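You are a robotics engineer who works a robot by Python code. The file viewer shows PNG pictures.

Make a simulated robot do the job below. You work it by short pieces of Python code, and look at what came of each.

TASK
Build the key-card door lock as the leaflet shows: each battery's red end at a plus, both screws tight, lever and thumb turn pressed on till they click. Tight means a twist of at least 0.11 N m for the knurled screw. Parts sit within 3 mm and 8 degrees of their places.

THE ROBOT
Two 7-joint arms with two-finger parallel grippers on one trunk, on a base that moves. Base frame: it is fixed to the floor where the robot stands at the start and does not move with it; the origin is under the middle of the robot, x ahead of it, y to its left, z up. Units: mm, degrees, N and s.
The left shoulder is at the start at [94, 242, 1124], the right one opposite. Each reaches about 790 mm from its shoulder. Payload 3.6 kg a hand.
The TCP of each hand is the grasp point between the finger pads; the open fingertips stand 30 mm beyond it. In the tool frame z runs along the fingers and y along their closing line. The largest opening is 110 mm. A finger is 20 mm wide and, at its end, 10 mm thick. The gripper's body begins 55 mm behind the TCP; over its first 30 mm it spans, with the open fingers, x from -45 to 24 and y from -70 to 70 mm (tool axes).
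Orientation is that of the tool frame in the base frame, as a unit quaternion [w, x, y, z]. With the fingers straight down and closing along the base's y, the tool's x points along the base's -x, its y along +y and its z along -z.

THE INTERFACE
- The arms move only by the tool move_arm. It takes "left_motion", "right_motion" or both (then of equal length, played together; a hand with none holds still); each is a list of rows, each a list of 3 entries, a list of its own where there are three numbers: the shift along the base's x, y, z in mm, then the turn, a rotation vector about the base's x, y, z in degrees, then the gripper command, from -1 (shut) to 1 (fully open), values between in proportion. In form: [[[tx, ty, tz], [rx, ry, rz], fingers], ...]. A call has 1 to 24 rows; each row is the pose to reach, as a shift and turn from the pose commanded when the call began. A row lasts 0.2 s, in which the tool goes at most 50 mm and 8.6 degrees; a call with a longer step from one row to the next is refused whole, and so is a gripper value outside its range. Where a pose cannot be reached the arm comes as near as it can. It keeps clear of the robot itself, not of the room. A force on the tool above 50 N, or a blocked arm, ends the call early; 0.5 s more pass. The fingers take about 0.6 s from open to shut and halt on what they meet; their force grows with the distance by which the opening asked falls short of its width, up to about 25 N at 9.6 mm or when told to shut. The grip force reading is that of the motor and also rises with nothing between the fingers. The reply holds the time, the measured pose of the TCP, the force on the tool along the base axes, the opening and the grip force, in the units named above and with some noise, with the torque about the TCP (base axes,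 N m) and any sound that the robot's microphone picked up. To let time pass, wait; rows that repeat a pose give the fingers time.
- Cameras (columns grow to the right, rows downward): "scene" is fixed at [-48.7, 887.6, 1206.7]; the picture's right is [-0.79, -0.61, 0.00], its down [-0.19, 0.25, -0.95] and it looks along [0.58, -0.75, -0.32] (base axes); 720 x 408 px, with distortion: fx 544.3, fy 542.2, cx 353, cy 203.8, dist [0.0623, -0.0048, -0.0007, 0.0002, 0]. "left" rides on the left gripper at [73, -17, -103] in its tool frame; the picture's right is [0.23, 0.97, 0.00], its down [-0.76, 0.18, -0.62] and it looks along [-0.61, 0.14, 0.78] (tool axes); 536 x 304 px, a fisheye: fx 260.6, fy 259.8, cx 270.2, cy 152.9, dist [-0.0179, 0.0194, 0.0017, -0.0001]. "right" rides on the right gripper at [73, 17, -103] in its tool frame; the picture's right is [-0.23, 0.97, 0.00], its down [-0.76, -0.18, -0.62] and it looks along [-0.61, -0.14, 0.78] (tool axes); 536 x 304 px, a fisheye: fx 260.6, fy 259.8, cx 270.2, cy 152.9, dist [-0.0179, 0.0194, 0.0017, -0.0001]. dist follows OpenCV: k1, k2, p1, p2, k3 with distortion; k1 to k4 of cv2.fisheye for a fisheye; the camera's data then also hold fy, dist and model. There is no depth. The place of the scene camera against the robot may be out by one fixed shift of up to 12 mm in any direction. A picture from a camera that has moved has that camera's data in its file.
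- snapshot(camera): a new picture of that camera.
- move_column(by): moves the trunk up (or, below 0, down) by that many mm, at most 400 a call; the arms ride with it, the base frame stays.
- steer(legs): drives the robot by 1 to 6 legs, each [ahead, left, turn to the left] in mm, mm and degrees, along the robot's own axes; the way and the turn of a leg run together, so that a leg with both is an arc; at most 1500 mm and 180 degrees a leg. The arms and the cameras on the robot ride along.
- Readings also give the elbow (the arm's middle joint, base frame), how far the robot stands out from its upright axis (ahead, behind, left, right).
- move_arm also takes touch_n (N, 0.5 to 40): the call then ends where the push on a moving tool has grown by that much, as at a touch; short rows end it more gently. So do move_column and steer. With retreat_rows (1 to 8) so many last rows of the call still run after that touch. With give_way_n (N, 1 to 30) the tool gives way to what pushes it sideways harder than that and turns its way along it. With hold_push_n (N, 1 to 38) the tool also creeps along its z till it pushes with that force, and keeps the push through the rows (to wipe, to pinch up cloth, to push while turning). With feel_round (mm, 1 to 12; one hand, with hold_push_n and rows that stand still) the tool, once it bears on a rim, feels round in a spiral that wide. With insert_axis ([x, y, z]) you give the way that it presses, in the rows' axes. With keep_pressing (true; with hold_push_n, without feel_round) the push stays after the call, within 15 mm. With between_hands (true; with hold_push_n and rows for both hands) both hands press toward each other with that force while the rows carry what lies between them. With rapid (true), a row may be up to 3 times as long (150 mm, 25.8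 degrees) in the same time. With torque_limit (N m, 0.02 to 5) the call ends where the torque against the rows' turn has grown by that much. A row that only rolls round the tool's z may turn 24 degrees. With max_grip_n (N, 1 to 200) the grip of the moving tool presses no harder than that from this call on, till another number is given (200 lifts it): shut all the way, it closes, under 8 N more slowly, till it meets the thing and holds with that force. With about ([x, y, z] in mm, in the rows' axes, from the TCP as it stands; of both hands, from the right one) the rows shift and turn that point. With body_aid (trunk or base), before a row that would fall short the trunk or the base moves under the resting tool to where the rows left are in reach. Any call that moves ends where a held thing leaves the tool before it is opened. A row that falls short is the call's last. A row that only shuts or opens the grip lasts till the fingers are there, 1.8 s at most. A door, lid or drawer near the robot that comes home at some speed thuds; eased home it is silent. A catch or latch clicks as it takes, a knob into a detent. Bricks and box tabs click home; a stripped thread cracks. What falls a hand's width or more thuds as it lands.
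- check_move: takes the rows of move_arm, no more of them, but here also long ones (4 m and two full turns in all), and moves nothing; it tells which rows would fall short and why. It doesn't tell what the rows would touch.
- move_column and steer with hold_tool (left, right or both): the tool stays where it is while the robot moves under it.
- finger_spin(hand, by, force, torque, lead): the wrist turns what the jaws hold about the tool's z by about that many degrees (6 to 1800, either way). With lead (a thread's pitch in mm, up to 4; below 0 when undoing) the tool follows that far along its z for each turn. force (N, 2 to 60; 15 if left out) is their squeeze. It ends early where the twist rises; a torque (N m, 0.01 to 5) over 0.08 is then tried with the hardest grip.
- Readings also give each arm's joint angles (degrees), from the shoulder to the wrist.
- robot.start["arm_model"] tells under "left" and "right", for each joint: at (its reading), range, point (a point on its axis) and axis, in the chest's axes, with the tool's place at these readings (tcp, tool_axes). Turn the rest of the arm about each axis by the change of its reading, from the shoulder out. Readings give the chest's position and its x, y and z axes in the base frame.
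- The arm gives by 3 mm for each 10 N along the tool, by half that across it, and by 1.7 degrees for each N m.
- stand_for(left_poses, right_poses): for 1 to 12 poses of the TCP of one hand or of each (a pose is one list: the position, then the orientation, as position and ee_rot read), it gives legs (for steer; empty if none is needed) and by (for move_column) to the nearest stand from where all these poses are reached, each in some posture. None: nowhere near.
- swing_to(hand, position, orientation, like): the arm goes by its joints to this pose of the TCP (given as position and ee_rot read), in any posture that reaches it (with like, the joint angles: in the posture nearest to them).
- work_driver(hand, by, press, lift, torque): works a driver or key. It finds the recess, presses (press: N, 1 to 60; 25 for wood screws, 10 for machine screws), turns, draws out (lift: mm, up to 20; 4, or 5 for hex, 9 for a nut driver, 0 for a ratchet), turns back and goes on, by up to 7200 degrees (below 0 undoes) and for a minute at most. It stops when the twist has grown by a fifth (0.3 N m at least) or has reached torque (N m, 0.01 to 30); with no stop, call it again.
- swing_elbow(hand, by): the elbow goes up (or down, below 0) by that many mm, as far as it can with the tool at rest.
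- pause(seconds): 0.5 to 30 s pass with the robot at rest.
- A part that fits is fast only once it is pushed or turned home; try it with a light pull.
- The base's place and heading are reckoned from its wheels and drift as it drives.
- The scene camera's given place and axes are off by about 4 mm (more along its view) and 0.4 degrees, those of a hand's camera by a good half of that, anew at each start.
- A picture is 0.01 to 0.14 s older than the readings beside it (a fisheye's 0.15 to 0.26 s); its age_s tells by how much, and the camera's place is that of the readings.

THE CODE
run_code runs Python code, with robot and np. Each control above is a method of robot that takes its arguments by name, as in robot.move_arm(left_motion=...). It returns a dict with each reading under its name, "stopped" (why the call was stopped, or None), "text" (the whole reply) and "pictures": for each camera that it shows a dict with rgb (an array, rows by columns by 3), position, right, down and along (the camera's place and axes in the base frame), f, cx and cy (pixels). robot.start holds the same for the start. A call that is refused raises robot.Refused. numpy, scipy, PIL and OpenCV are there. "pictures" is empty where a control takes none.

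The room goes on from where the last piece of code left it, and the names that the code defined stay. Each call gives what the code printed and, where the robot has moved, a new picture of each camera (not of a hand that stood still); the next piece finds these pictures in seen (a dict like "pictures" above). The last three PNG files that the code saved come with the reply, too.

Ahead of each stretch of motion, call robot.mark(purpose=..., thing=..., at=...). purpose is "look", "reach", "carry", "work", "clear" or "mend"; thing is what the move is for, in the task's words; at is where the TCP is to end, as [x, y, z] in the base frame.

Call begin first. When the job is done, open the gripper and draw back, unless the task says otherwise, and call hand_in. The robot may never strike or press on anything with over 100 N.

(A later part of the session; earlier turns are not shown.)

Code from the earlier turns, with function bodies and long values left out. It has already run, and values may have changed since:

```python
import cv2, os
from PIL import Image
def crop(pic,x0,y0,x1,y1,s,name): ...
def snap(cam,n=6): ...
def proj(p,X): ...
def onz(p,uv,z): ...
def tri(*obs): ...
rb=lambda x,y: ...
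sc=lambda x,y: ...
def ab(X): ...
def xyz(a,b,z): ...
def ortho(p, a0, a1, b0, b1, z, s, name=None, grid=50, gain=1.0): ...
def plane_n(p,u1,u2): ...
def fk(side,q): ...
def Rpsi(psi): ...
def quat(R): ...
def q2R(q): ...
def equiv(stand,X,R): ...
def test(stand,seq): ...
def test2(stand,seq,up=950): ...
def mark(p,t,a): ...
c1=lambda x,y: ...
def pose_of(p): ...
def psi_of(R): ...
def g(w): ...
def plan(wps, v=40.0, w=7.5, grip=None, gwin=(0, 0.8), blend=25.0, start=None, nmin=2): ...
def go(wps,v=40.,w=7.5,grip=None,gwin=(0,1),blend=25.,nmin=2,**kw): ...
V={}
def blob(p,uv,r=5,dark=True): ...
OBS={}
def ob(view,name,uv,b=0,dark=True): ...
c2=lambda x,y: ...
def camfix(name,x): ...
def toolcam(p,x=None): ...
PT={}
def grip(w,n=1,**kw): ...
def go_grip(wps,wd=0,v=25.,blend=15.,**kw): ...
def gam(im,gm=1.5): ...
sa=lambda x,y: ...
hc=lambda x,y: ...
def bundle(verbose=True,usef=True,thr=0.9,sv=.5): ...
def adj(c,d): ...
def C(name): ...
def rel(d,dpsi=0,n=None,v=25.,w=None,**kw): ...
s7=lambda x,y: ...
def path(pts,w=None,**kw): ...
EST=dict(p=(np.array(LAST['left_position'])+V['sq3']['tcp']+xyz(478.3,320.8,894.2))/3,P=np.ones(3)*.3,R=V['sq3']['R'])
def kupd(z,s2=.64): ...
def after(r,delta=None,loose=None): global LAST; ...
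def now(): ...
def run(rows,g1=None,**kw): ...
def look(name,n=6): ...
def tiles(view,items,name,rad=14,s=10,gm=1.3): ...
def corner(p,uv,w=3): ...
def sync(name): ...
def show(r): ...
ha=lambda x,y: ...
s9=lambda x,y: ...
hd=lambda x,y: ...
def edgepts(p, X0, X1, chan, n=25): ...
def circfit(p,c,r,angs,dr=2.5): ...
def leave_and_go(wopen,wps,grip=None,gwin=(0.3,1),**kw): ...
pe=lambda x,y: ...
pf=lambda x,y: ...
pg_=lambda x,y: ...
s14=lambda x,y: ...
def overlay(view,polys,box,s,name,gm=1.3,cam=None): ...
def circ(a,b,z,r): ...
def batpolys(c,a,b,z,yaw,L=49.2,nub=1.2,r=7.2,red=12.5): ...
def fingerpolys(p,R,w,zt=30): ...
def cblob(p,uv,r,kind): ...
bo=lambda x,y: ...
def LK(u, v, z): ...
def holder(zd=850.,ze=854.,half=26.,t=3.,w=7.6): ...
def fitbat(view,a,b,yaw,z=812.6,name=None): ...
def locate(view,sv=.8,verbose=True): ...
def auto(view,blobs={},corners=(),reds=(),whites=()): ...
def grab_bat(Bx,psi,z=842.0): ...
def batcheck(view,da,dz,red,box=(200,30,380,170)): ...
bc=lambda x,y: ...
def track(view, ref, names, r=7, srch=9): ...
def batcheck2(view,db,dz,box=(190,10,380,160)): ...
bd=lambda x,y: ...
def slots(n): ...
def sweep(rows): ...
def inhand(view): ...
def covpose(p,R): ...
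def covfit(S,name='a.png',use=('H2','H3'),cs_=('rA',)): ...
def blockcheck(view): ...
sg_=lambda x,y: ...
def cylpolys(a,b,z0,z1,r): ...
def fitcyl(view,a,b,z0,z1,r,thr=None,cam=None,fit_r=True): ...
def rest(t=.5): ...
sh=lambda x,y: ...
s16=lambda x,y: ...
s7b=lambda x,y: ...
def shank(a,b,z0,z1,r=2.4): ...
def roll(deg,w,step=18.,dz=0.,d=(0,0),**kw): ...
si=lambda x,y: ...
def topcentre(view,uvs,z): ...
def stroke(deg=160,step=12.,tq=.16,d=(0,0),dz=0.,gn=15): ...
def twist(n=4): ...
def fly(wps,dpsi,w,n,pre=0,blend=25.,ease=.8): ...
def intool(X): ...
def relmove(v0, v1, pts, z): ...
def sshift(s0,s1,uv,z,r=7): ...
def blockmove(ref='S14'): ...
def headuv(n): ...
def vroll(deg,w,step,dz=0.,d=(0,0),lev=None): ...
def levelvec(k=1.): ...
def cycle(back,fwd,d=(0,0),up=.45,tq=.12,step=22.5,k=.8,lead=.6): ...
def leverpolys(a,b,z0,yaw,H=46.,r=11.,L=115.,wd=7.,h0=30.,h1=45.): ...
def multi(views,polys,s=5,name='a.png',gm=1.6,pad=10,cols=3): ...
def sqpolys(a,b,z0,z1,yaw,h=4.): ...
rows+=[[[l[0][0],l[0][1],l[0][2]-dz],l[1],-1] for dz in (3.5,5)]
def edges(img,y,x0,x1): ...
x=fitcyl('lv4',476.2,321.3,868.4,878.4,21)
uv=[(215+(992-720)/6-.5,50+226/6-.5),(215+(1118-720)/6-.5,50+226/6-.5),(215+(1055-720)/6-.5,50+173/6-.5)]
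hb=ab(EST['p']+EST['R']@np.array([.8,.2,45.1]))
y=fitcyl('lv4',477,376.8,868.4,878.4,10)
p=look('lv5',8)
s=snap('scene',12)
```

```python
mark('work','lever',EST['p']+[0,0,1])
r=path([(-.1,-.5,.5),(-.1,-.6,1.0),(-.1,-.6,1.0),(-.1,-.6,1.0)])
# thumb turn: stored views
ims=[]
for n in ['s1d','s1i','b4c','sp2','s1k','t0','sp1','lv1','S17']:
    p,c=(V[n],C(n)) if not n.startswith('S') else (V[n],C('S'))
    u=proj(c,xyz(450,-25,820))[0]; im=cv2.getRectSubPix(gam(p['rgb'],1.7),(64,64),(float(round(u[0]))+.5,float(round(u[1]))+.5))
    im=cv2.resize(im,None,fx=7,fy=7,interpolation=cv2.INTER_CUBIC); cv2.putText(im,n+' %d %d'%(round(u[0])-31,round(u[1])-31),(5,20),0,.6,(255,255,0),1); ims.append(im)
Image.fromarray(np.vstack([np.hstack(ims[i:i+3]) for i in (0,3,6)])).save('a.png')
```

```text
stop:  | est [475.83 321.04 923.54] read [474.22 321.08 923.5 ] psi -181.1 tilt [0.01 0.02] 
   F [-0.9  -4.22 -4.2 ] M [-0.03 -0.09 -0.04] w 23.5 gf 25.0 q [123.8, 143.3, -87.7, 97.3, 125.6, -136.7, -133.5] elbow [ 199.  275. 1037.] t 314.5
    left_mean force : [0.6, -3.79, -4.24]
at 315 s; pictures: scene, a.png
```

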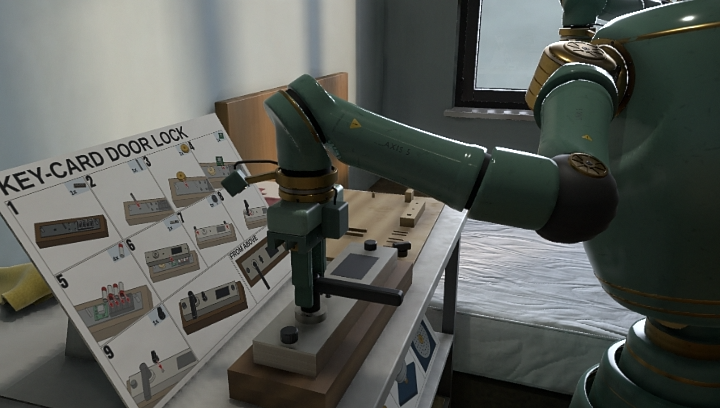

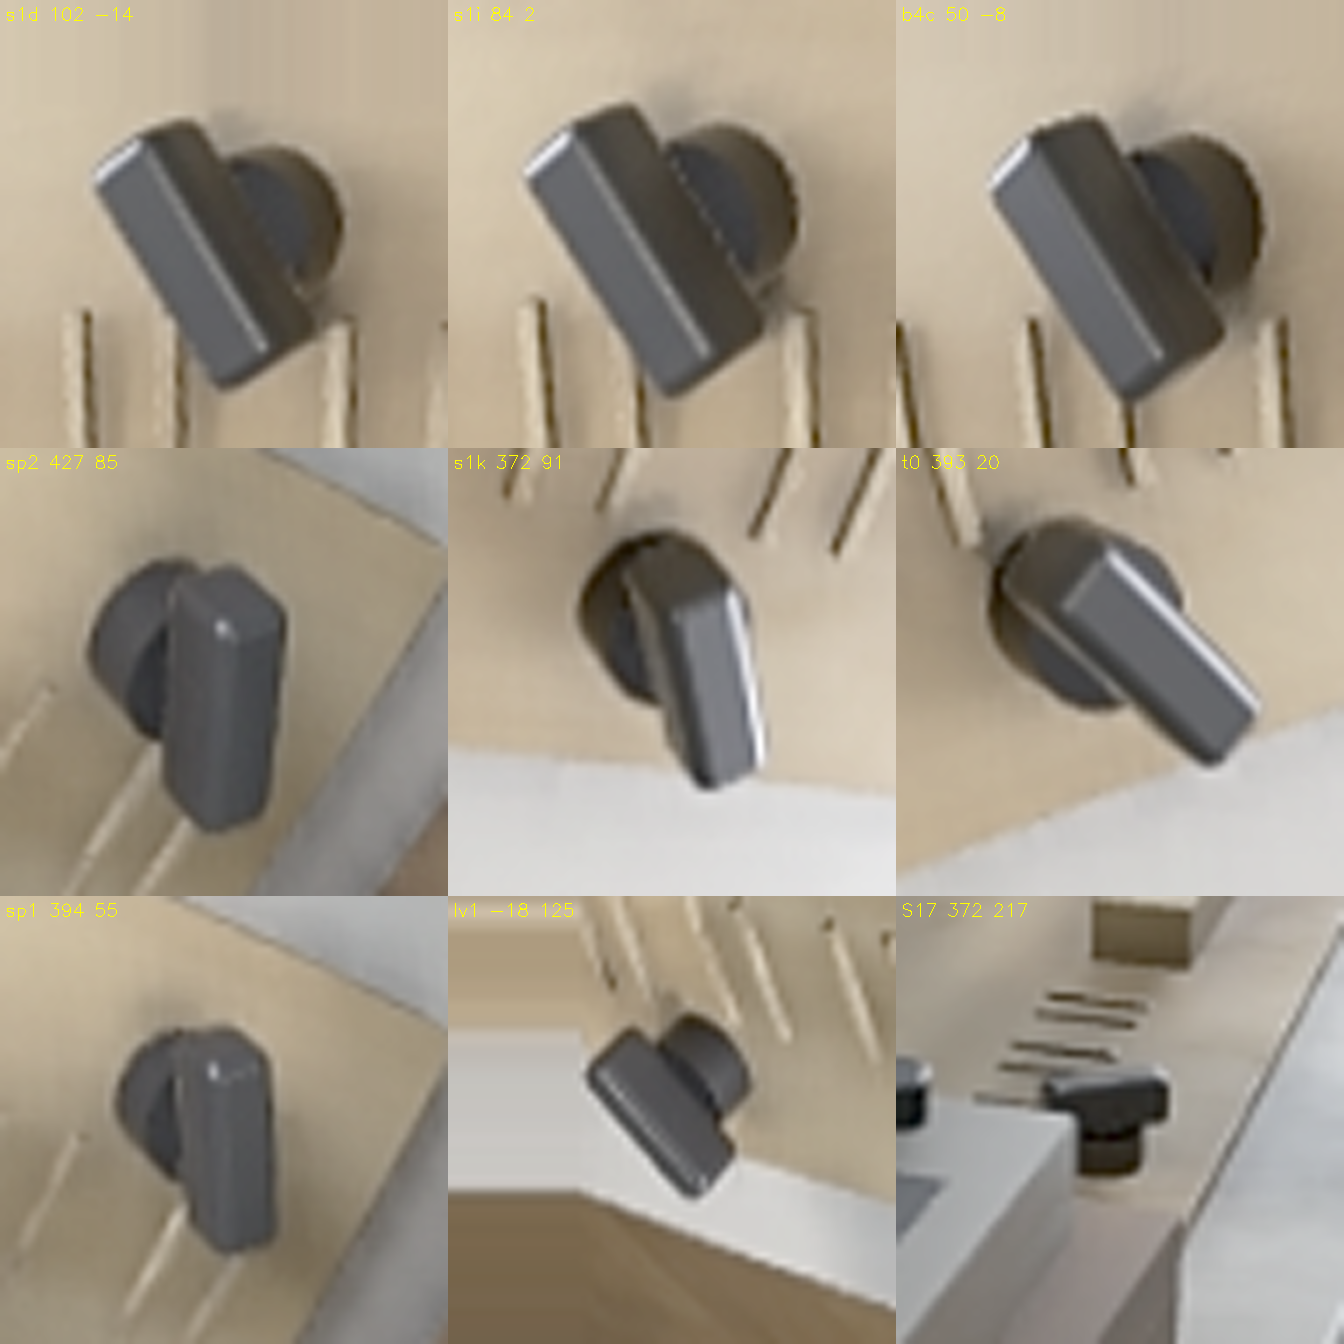

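```python
r=path([(-.1,-.4,.8),(-.1,-.5,1.6),(-.1,-.5,1.6),(-.1,-.5,1.6)])
s=snap('scene',12)
print(sshift(V['S19'],s,(399.,297.),915), sshift(V['S19'],s,(227.,369.),839))
def thumbpolys(a,b,z0,yaw,r=10.,h=12.,H=25.,L=17.,wd=4.5):
    c,s_=np.cos(np.radians(yaw)),np.sin(np.radians(yaw))
    T=lambda u,v,z:(a+u*c-v*s_,b+u*s_+v*c,z0+z)
    return cylpolys(a,b,z0,z0+h,r)+[[T(u*L,v*wd,z) for u,v in ((1,1),(1,-1),(-1,-1),(-1,1),(1,1))] for z in (h,H)]
def U(x,y,x0,y0): return (x0+(x%448)/7-.5,y0+(y%448)/7-.5)
X,res=tri((C('s1d'),U(178,265,102,-14)),(C('s1i'),U(617,262,84,2)),(C('b4c'),U(1075,272,50,-8)),(C('s1k'),U(720,690,372,91)),(C('t0'),U(1160,660,393,20)),(C('sp1'),U(247,1152,394,55)))
print(ab(X),res); e=ab(X)
multi(['s1d','s1i','sp2','s1k','t0','S17'],thumbpolys(e[0],e[1],805.5,32,H=e[2]-805.5))
```

```text
stop:  | est [475.76 320.96 924.1 ] read [474.22 321.08 923.5 ] psi -181.1 tilt [0.   0.01] 
   F [-1.98 -4.31 -9.2 ] M [-0.03 -0.12 -0.02] w 23.5 gf 25.2 q [123.7, 143.4, -87.6, 97.4, 125.7, -136.6, -133.5] elbow [ 203.  275. 1039.] t 315.4
    left_mean force : [0.68, -3.94, -9.23]
(array([-0.02,  0.18]), 1.0) (array([-0.05,  0.13]), 1.0)
[453.22 -25.82 829.12] [0.22, 0.61, 1.55, 1.25, 0.83, 1.59]
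at 315 s; pictures: scene, a.png
```

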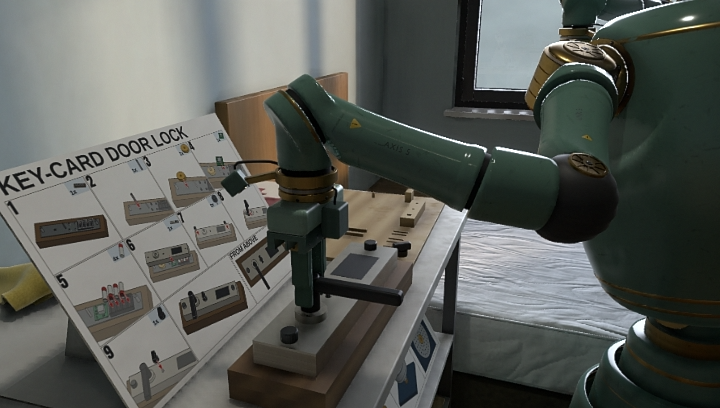

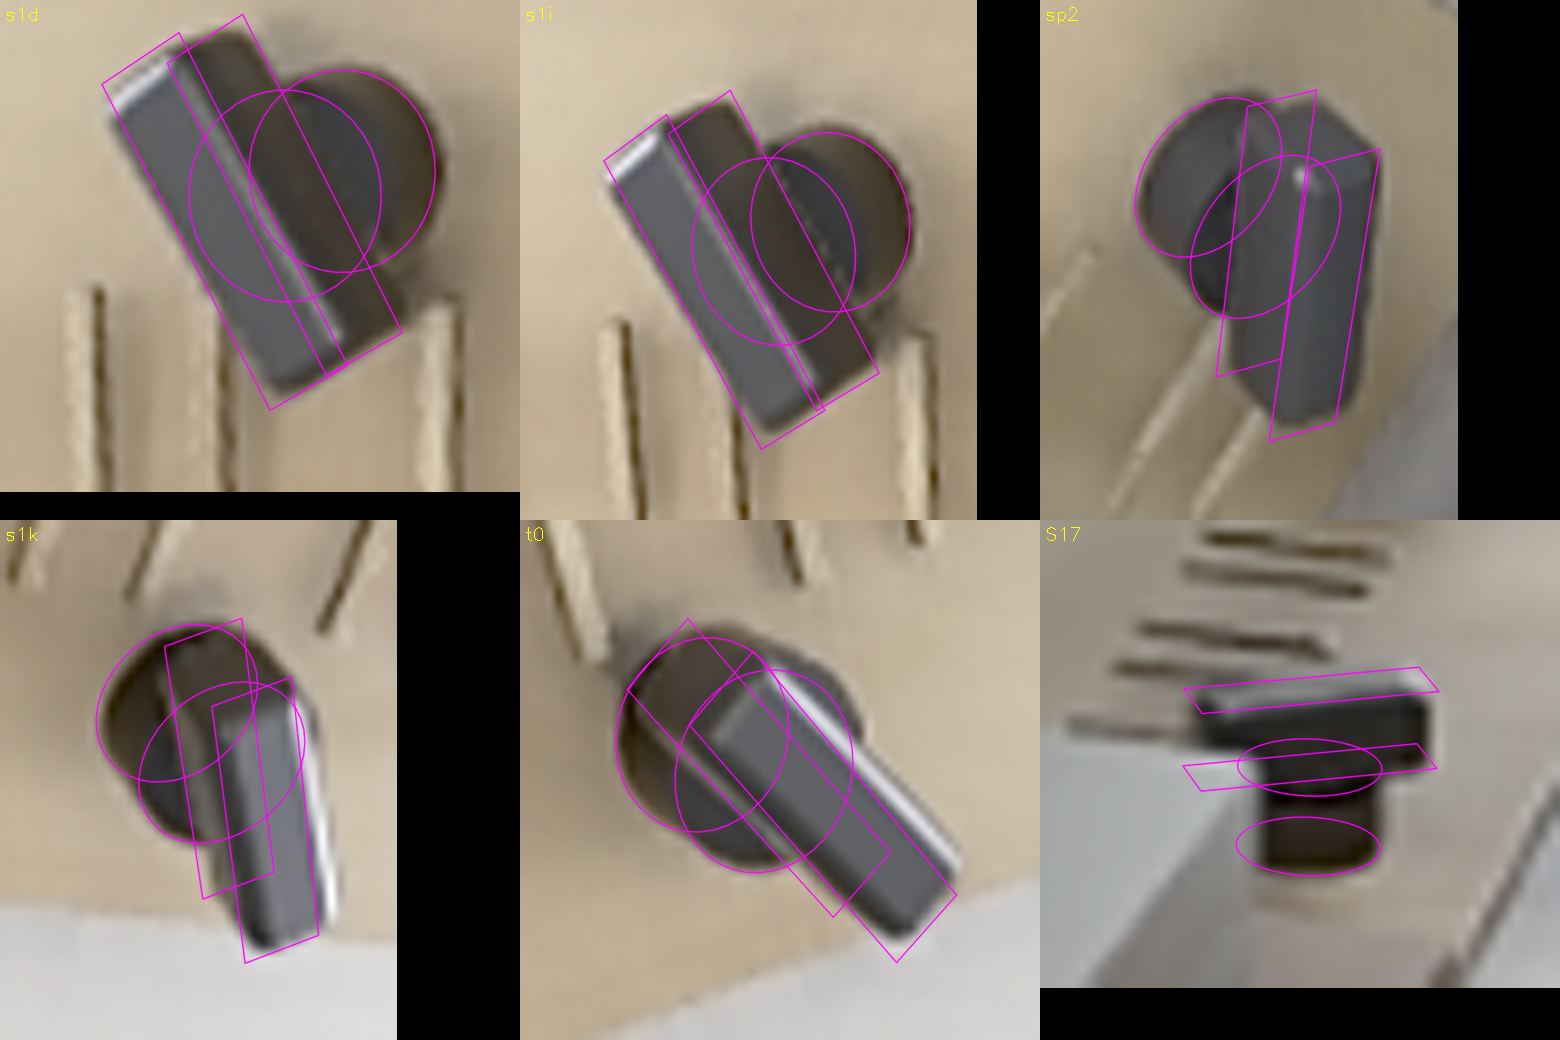

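```python
ims=[]
cands=[]
for n in V:
    if n.startswith('S') or 'tcp' not in V[n]: continue
    try: c=C(n)
    except Exception: continue
    X=xyz(475.4,269.3,873) if n in ('s2d','s2e','s2f','s2g','lv4','lv5','cyA','cyB','t3','t4') else xyz(478.7,268.9,873)
    u=proj(c,X)[0]; d=np.linalg.norm(X-c['position'])
    if 20<u[0]<516 and 5<u[1]<185 and d<200: cands.append((d,n,u))
cands.sort(key=lambda t:t[0]); print([(round(d),n) for d,n,u in cands])
sel=[c for c in cands if c[1] in ('s2g','lv4','lv5')]+cands[:12]
for d,n,u in sel[:15]:
    im=cv2.getRectSubPix(gam(V[n]['rgb'],1.7),(40,40),(float(u[0]),float(u[1])))
    im=cv2.resize(im,None,fx=8,fy=8,interpolation=cv2.INTER_CUBIC); cv2.putText(im,n+' %d'%psi_of(V[n]['R']),(5,20),0,.6,(255,255,0),1); ims.append(im)
while len(ims)<15: ims.append(ims[0]*0)
Image.fromarray(np.vstack([np.hstack(ims[i:i+5]) for i in (0,5,10)])).save('a.png')
Image.fromarray(np.hstack([cv2.resize(gam(V['t4']['rgb'],1.2)[70:220,390:510],None,fx=6,fy=6,interpolation=cv2.INTER_CUBIC),cv2.resize(gam(V['t3']['rgb'],1.2)[60:210,380:500],None,fx=6,fy=6,interpolation=cv2.INTER_CUBIC)])).save('b.png')
crop(gam(V['s2d']['rgb'],1.2),0,40,90,150,9,'c.png')
```

```text
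[(115, 'pcb4'), (129, 'pcb3'), (132, 'hub4'), (145, 'cov5'), (147, 'cov6'), (148, 'sq3'), (167, 'sq2'), (169, 'cov4'), (174, 'b3e'), (181, 'b3d'), (182, 'lv5'), (182, 'hub3'), (184, 'b3c'), (196, 's2g'), (199, 'lv4')]
at 315 s; pictures: a.png, b.png, c.png
```

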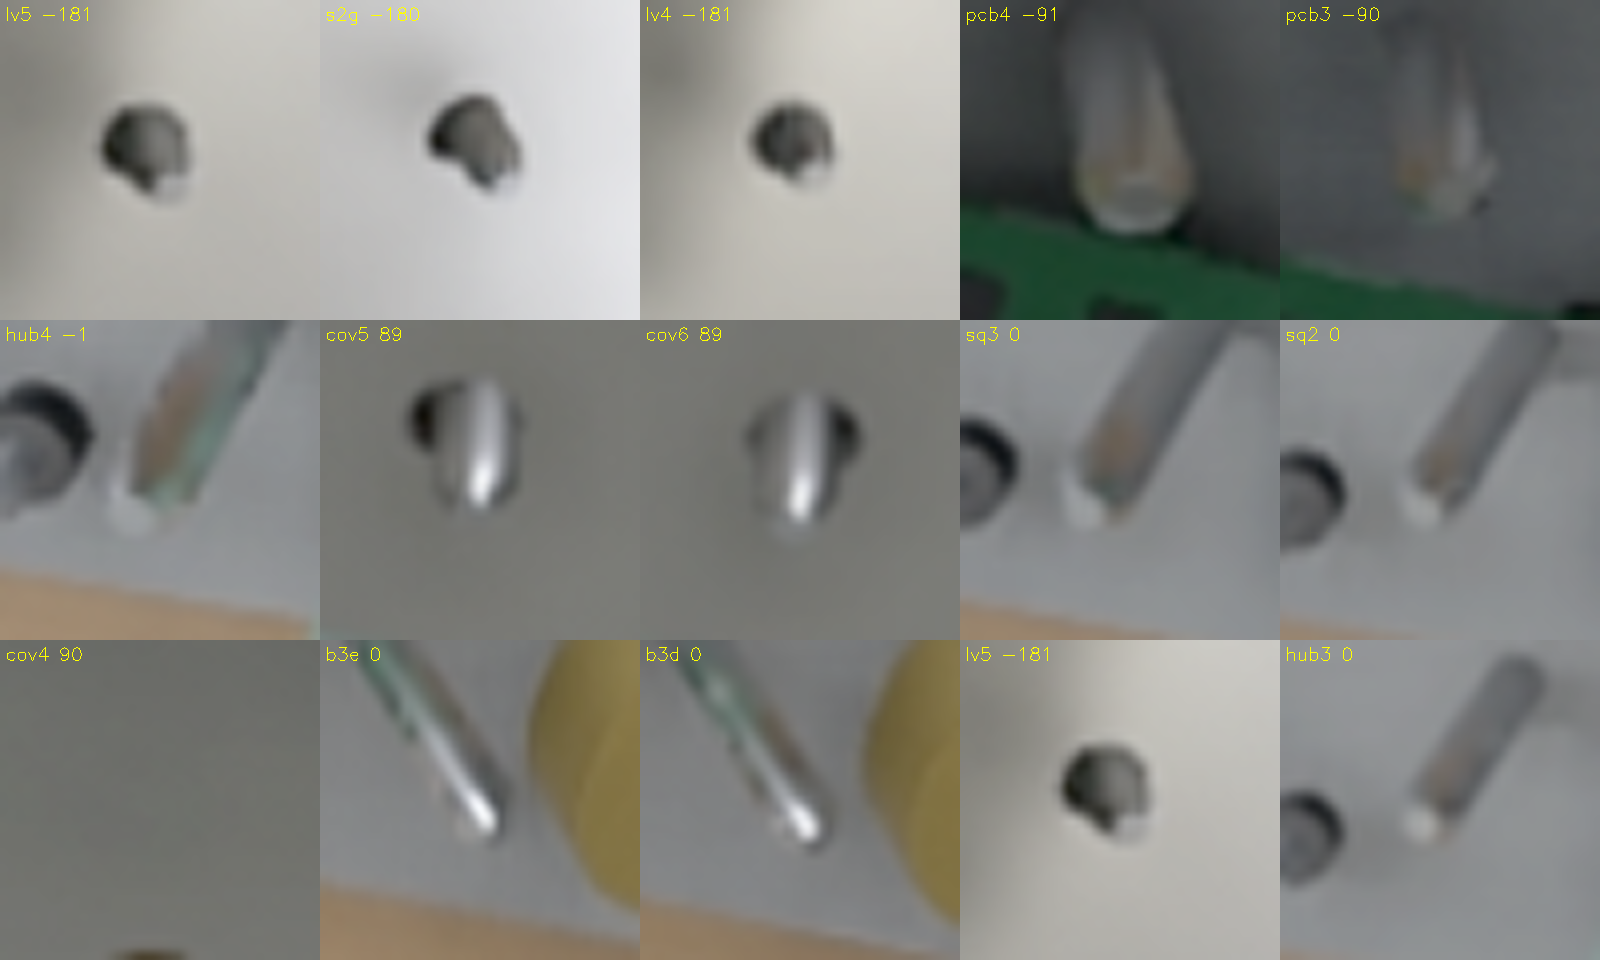

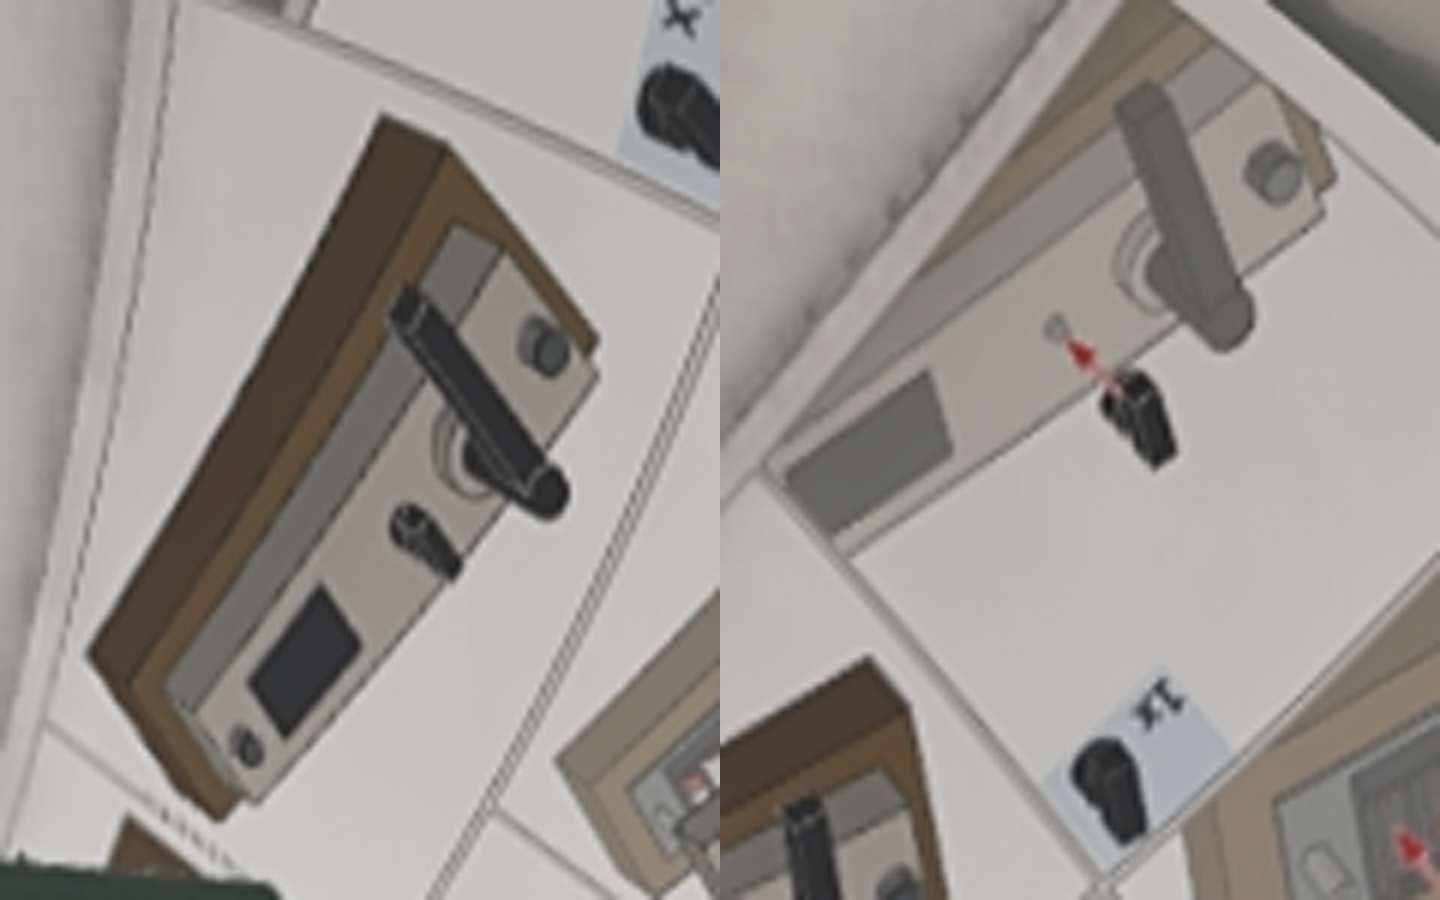

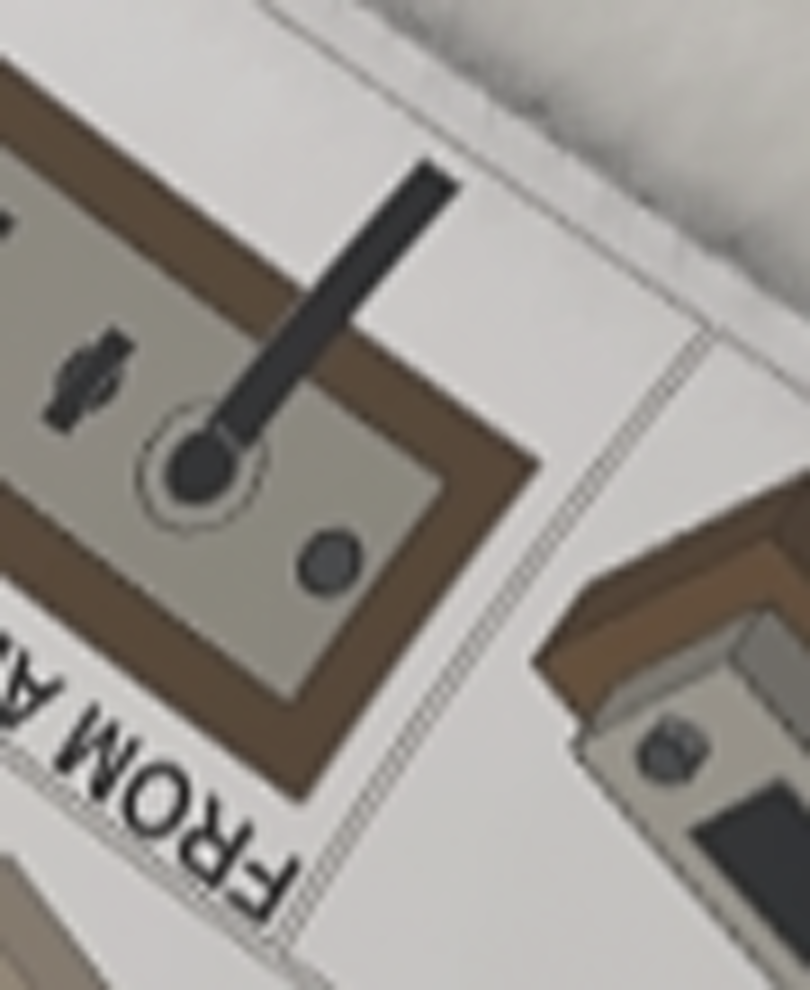

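```python
mark('clear','lever',xyz(475.8,321,968))
e=ab(EST['p']); R0=EST['R']
rows,_=plan([(e[0],e[1],972,R0),(455,20,935,-150),(453.0,-25.8,900,-148),(453.0,-25.8,876,-148)],v=36,blend=10,grip=28,gwin=(.3,1),start=(EST['p']+[0,0,30],R0))
rows=[[[0,0,-1.],[0,0,0],g(42)],[[0,0,8.],[0,0,0],g(42)],[[0,0,30.],[0,0,0],g(42)]]+[[[r[0][0],r[0][1],r[0][2]+30],r[1],g(42) if i<3 else g(28)] for i,r in enumerate(rows)]
l=rows[-1]; rows+=[[[l[0][0],l[0][1],l[0][2]-5],l[1],g(28)]]
print(len(rows),np.round([ab(EST['p']+r[0]) for r in rows[:7]],1))
c=robot.check_move(left_motion=rows)['text']; print(c)
if 'every row' in c:
    mark('reach','thumb turn',xyz(453,-25.8,872))
    run(rows); rest(); p=look('tt1',12); s=snap('scene',16); V['S20']=s
    multi(['tt1'],thumbpolys(453,-25.8,805.5,32,H=24,L=16),cols=1,pad=15)
    crop(gam(s['rgb'],1.6),270,235,420,350,9,'b.png')
```

```text
17 [[475.8 321.  923.1]
 [475.8 321.  932.1]
 [475.8 321.  954.1]
 [475.5 317.6 970. ]
 [473.2 283.7 967.4]
 [470.9 249.8 963.3]
 [468.5 215.8 959.1]]
every row is in reach
stop:  | est [453.55 -25.94 871.28] read [454.05 -26.18 871.8 ] psi -148.5 tilt [-0.21  0.18] 
   F [ 0.26 -0.19  0.4 ] M [-0.03 -0.    0.02] w 28.2 gf 0.1 q [94.5, 109.4, -98.7, 141.4, 107.3, -93.7, -42.5] elbow [ 368.  241. 1125.] t 319.1
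stop:  | est [453.99 -25.86 871.85] read [454.01 -25.96 872.1 ] psi -148.5 tilt [-0.18  0.16] 
   F [-0.55  0.91 -0.8 ] M [ 0.03  0.01 -0.01] w 28.2 gf 0.1 q [94.5, 109.5, -98.7, 141.5, 107.3, -93.7, -42.6] elbow [ 366.  245. 1127.] t 319.6
    left_mean force : [-0.34, -0.14, 0.11]
at 320 s; pictures: scene, left, a.png, b.png
```

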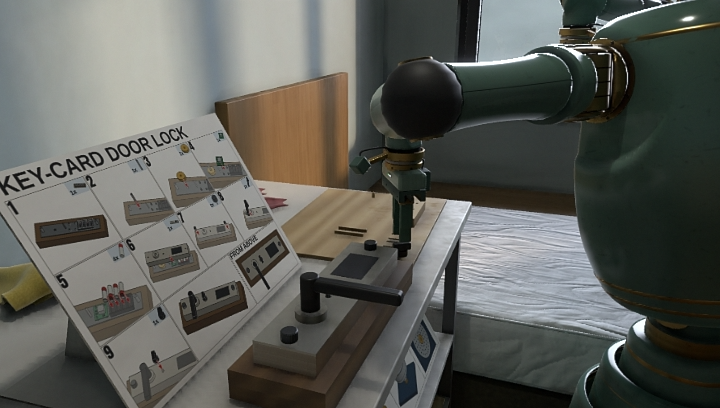

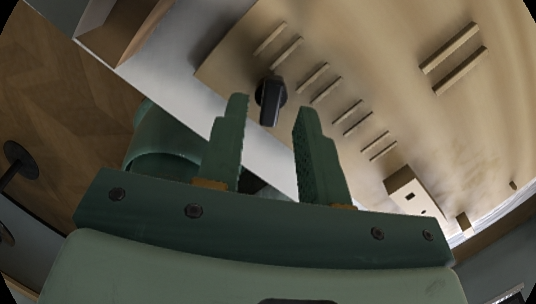

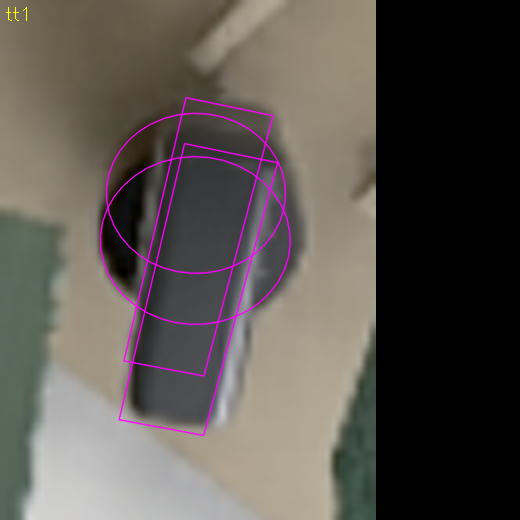

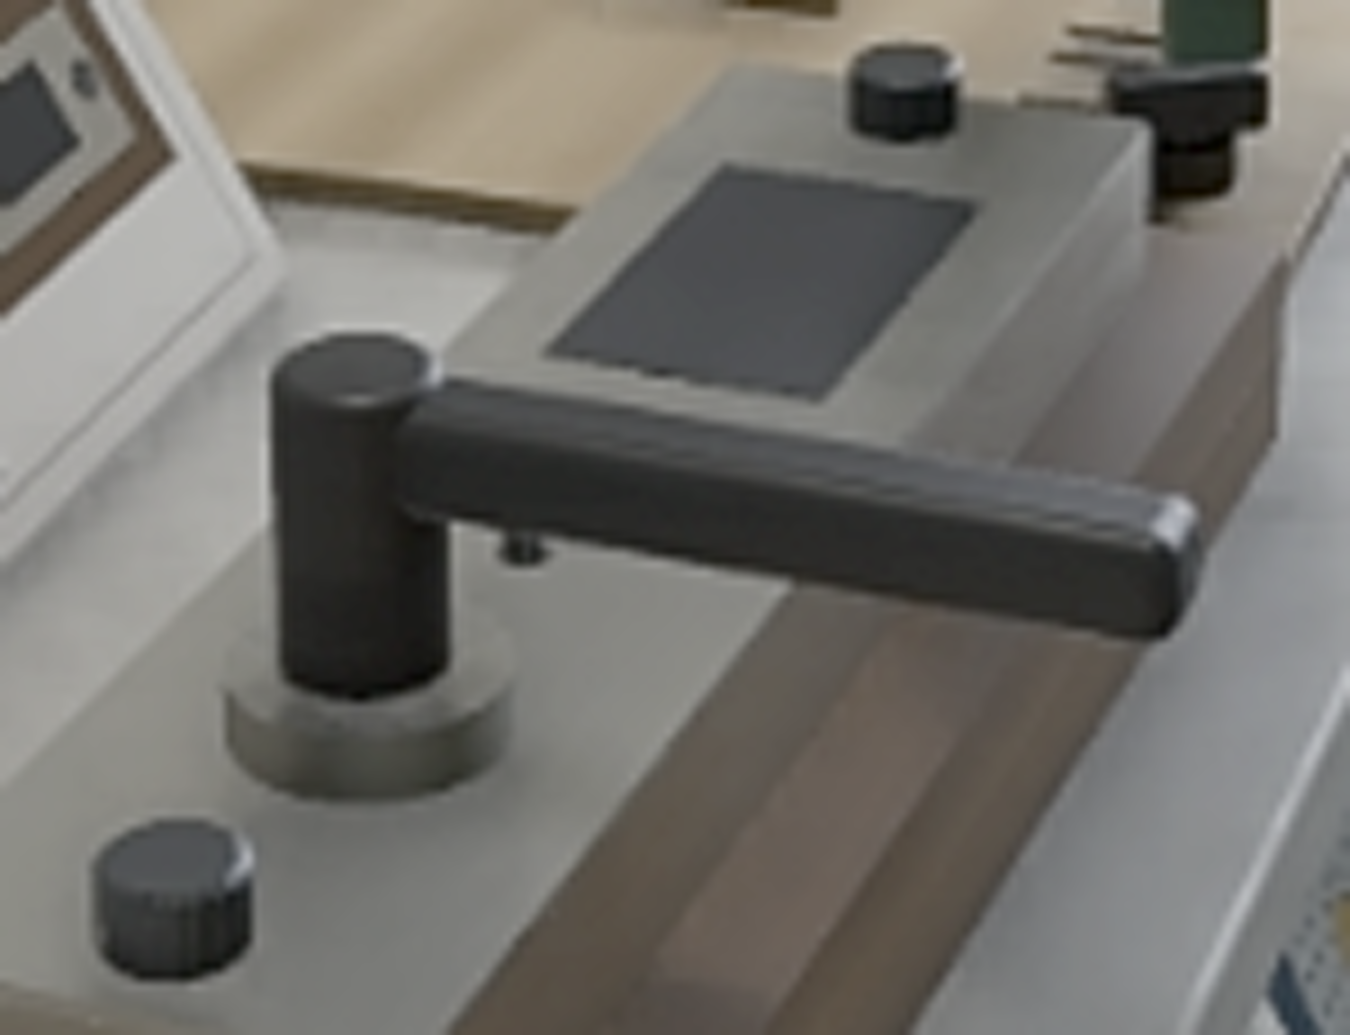

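```python
mark('reach','thumb turn',xyz(454,-25.9,851.4))
go_grip([(454.1,-25.9,851.6,-148.2)],v=10)
p=look('tt2',12)
multi(['tt1','tt2'],thumbpolys(454,-26.0,805.5,32,H=24,L=16,r=10.5,wd=5),cols=2,pad=15)
print(intool((454,-26,805.5)))
```

```text
stop:  | est [453.48 -25.26 852.64] read [452.54 -24.97 853.3 ] psi -148.0 tilt [-0.13 -0.24] 
   F [-0.57 -0.14  0.6 ] M [ 0.   -0.02 -0.01] w 10.9 gf 25.2 q [93.2, 108.8, -102.4, 140.5, 101.7, -88.6, -43.8] elbow [ 371.  242. 1127.] t 321.7
[ 0.24  0.78 47.14]
at 322 s; pictures: scene, left, a.png
```

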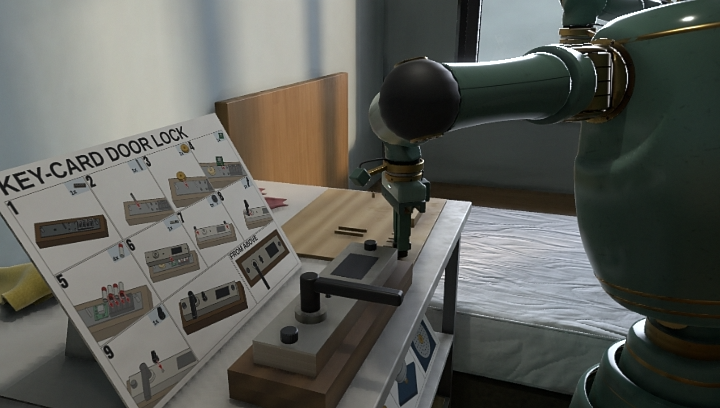

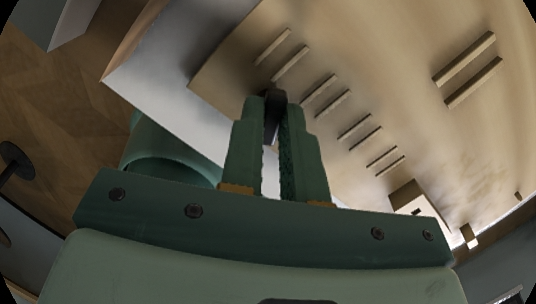

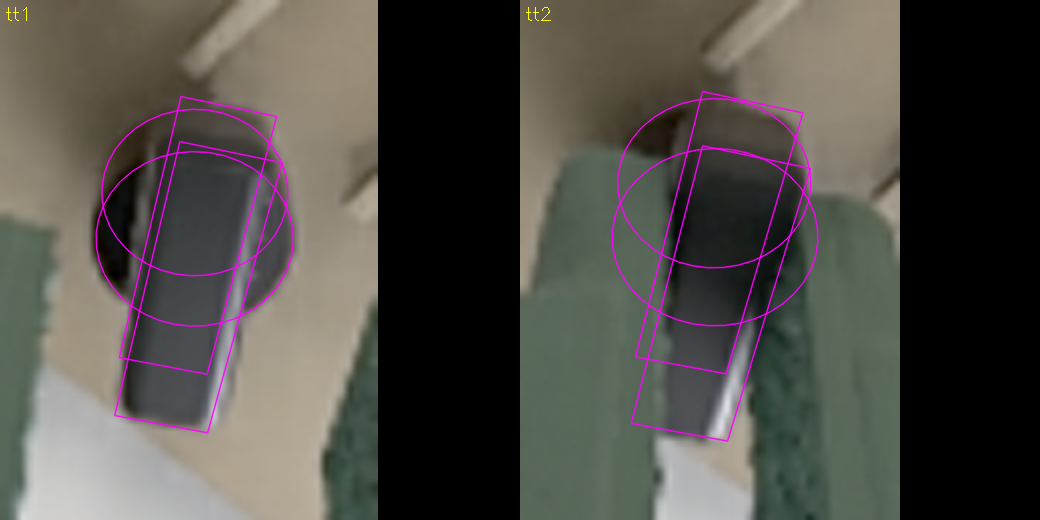

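```python
for n in ['lv4','lv5']:
    crop(gam(V[n]['rgb'],1.3),140,0,536,200,4,n+'.png')
ims=[]
for n in ['lv4','lv5']:
    u=proj(C(n),xyz(475.4,269.3,873))[0]; x0,y0=int(u[0])-14,int(u[1])-14
    overlay(n,[circ(475.7,269,868.4,3),circ(475.7,269,877,1.8)],(x0,y0,x0+28,y0+28),20,'/tmp/_o.bmp',gm=1.3); ims.append(np.array(Image.open('/tmp/_o.bmp'))); print(n,x0,y0)
Image.fromarray(np.hstack(ims)).save('a.png')
```

```text
lv4 323 86
lv5 330 101
at 322 s; pictures: lv4.png, lv5.png, a.png
```

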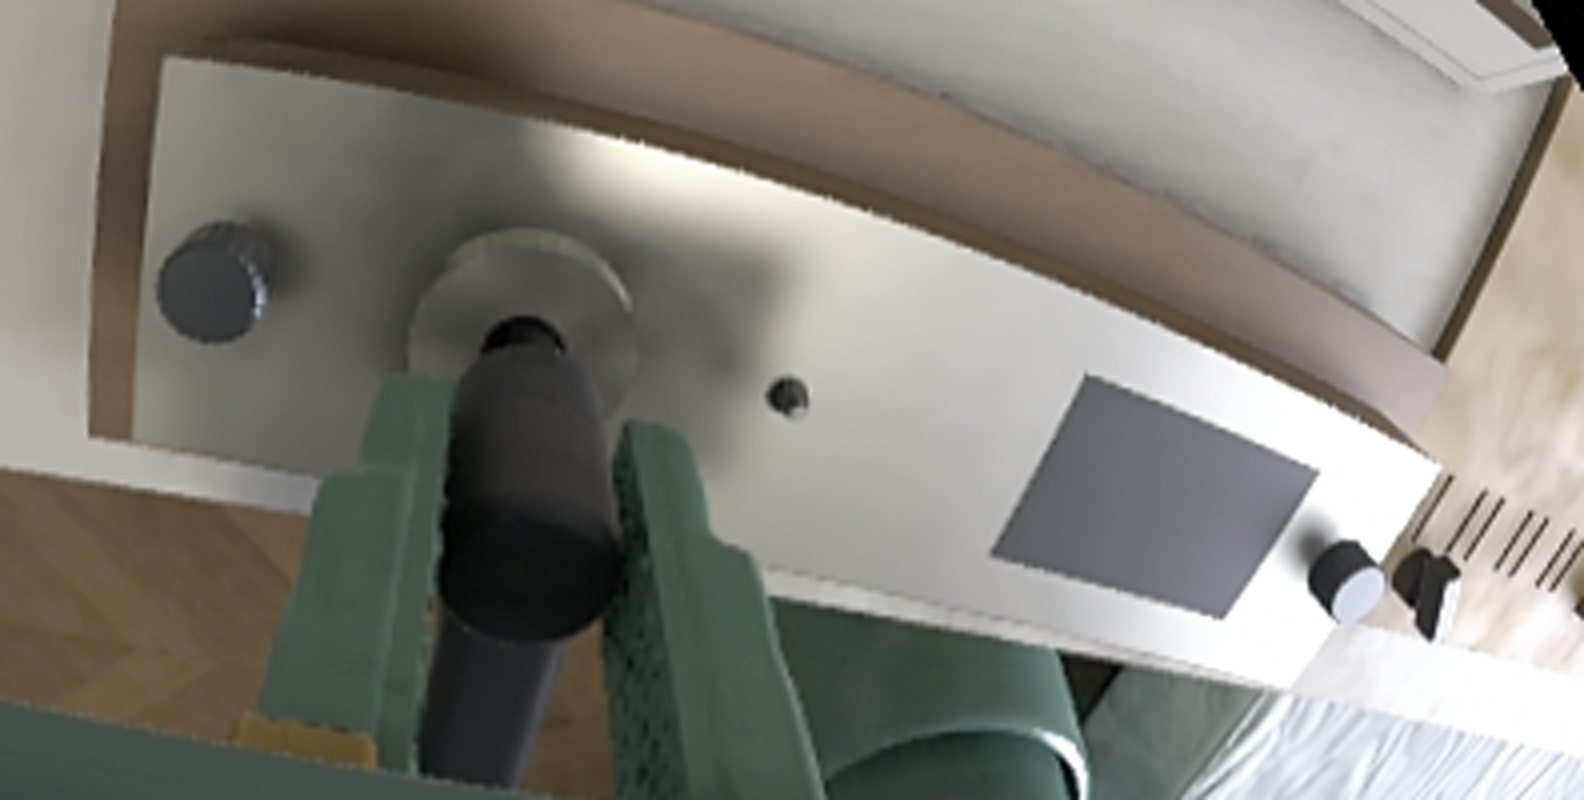

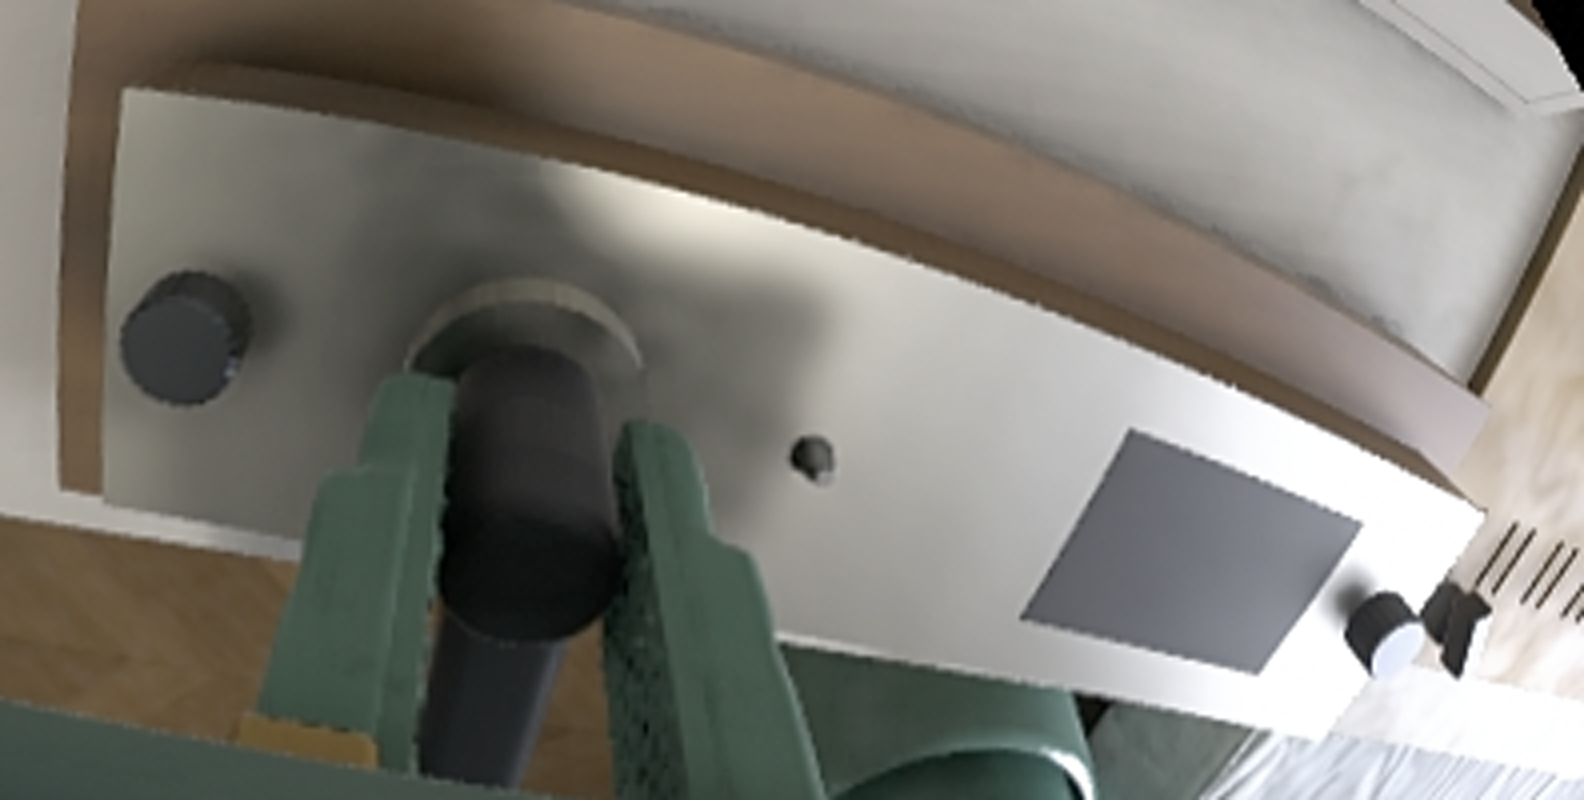

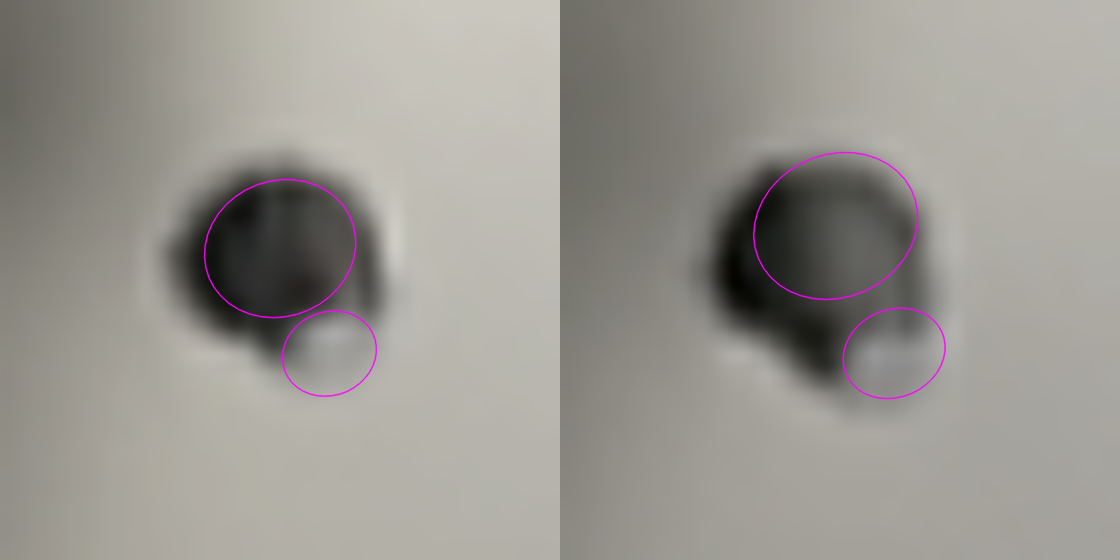

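```python
LM={'kA':((1087,372),(1131,427)),'kB':((990,554),(1019,619)),'kC':((1320,470),(1364,522)),'kD':((1222,621),(1260,675)),'cF2':((163,57),(124,88))}
for n,(u4,u5) in LM.items():
    for v,u in (('lv4',u4),('lv5',u5)): ob(v,n,corner(V[v],(140+u[0]/4-.5,u[1]/4-.5)))
    PT[n]=onz(C('lv4'),OBS[('lv4',n)],868.5); print(n,ab(PT[n]),ab(onz(C('lv5'),OBS[('lv5',n)],868.5)))
PT['pin']=xyz(475.7,269.0,877)
e=ab(EST['p']); R0=EST['R']
rows,_=plan([(e[0],e[1],895,R0),(460,50,948,-160),(475.7,255,948,-181.3),(475.7,269.3,942,-181.3),(475.7,269.3,933,-181.3)],v=34,blend=12,start=(EST['p']+[0,0,18],R0))
rows=[[[0,0,6.],[0,0,0],-1],[[0,0,18.],[0,0,0],-1]]+[[[r[0][0],r[0][1],r[0][2]+18],r[1],-1] for r in rows]
l=rows[-1]; rows+=[[[l[0][0],l[0][1],l[0][2]-dz],l[1],-1] for dz in (3,4)]
c=robot.check_move(left_motion=rows)['text']; print(len(rows),c)
if 'every row' in c:
    mark('carry','thumb turn',xyz(475.7,269.3,929))
    run(rows); rest(); p=look('tt3',12); s=snap('scene',16); V['S21']=s
    for n in LM:
        u=proj(C('tt3'),PT[n])[0]; ob('tt3',n,corner(p,corner(p,u,5)))
    locate('tt3'); print(intool(ab(PT['pin'])))
    overlay('tt3',[circ(*ab(PT[n]),1.5) for n in LM]+[circ(475.7,269,877,1.8)],(100,0,500,200),3.5,'a.png')
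    crop(gam(s['rgb'],1.6),270,235,420,350,9,'b.png')
```

```text
kA [497.54 208.51 868.5 ] [496.84 208.66 868.5 ]
kB [450.03 209.77 868.5 ] [448.72 209.94 868.5 ]
kC [495.27 128.57 868.5 ] [494.55 129.04 868.5 ]
kD [447.55 130.32 868.5 ] [447.08 130.05 868.5 ]
cF2 [517.66 391.14 868.5 ] [516.38 391.45 868.5 ]
16 every row is in reach
stop:  | est [476.54 268.72 929.02] read [476.65 268.66 929.  ] psi -181.5 tilt [0.29 0.16] 
   F [-0.26  0.19  0.5 ] M [ 0.01 -0.   -0.01] w 10.9 gf 24.9 q [117.5, 143.8, -89.4, 108.2, 127.2, -129.0, -127.0] elbow [ 193.  282. 1059.] t 325.2
stop:  | est [477.18 268.25 929.17] read [476.62 268.56 929.1 ] psi -181.5 tilt [0.3  0.23] 
   F [-0.17  0.47 -1.3 ] M [-0.04 -0.02  0.  ] w 10.8 gf 25.3 q [117.5, 143.8, -89.4, 108.3, 127.2, -129.0, -126.9] elbow [ 193.  282. 1059.] t 325.7
    left_mean force : [0.27, -0.22, 0.14]
locate [ 0.03 -0.28 -0.95] [-0.04 -0.01 -0.06] {'kA': [-0.3, -0.3], 'kB': [-0.0, 0.1], 'kC': [0.2, 0.2], 'kD': [-0.2, 0.3], 'cF2': [0.5, -0.4]}
sync [477.21 267.97 928.22]
[-1.8  -0.78 51.21]
at 326 s; pictures: scene, left, a.png, b.png
```

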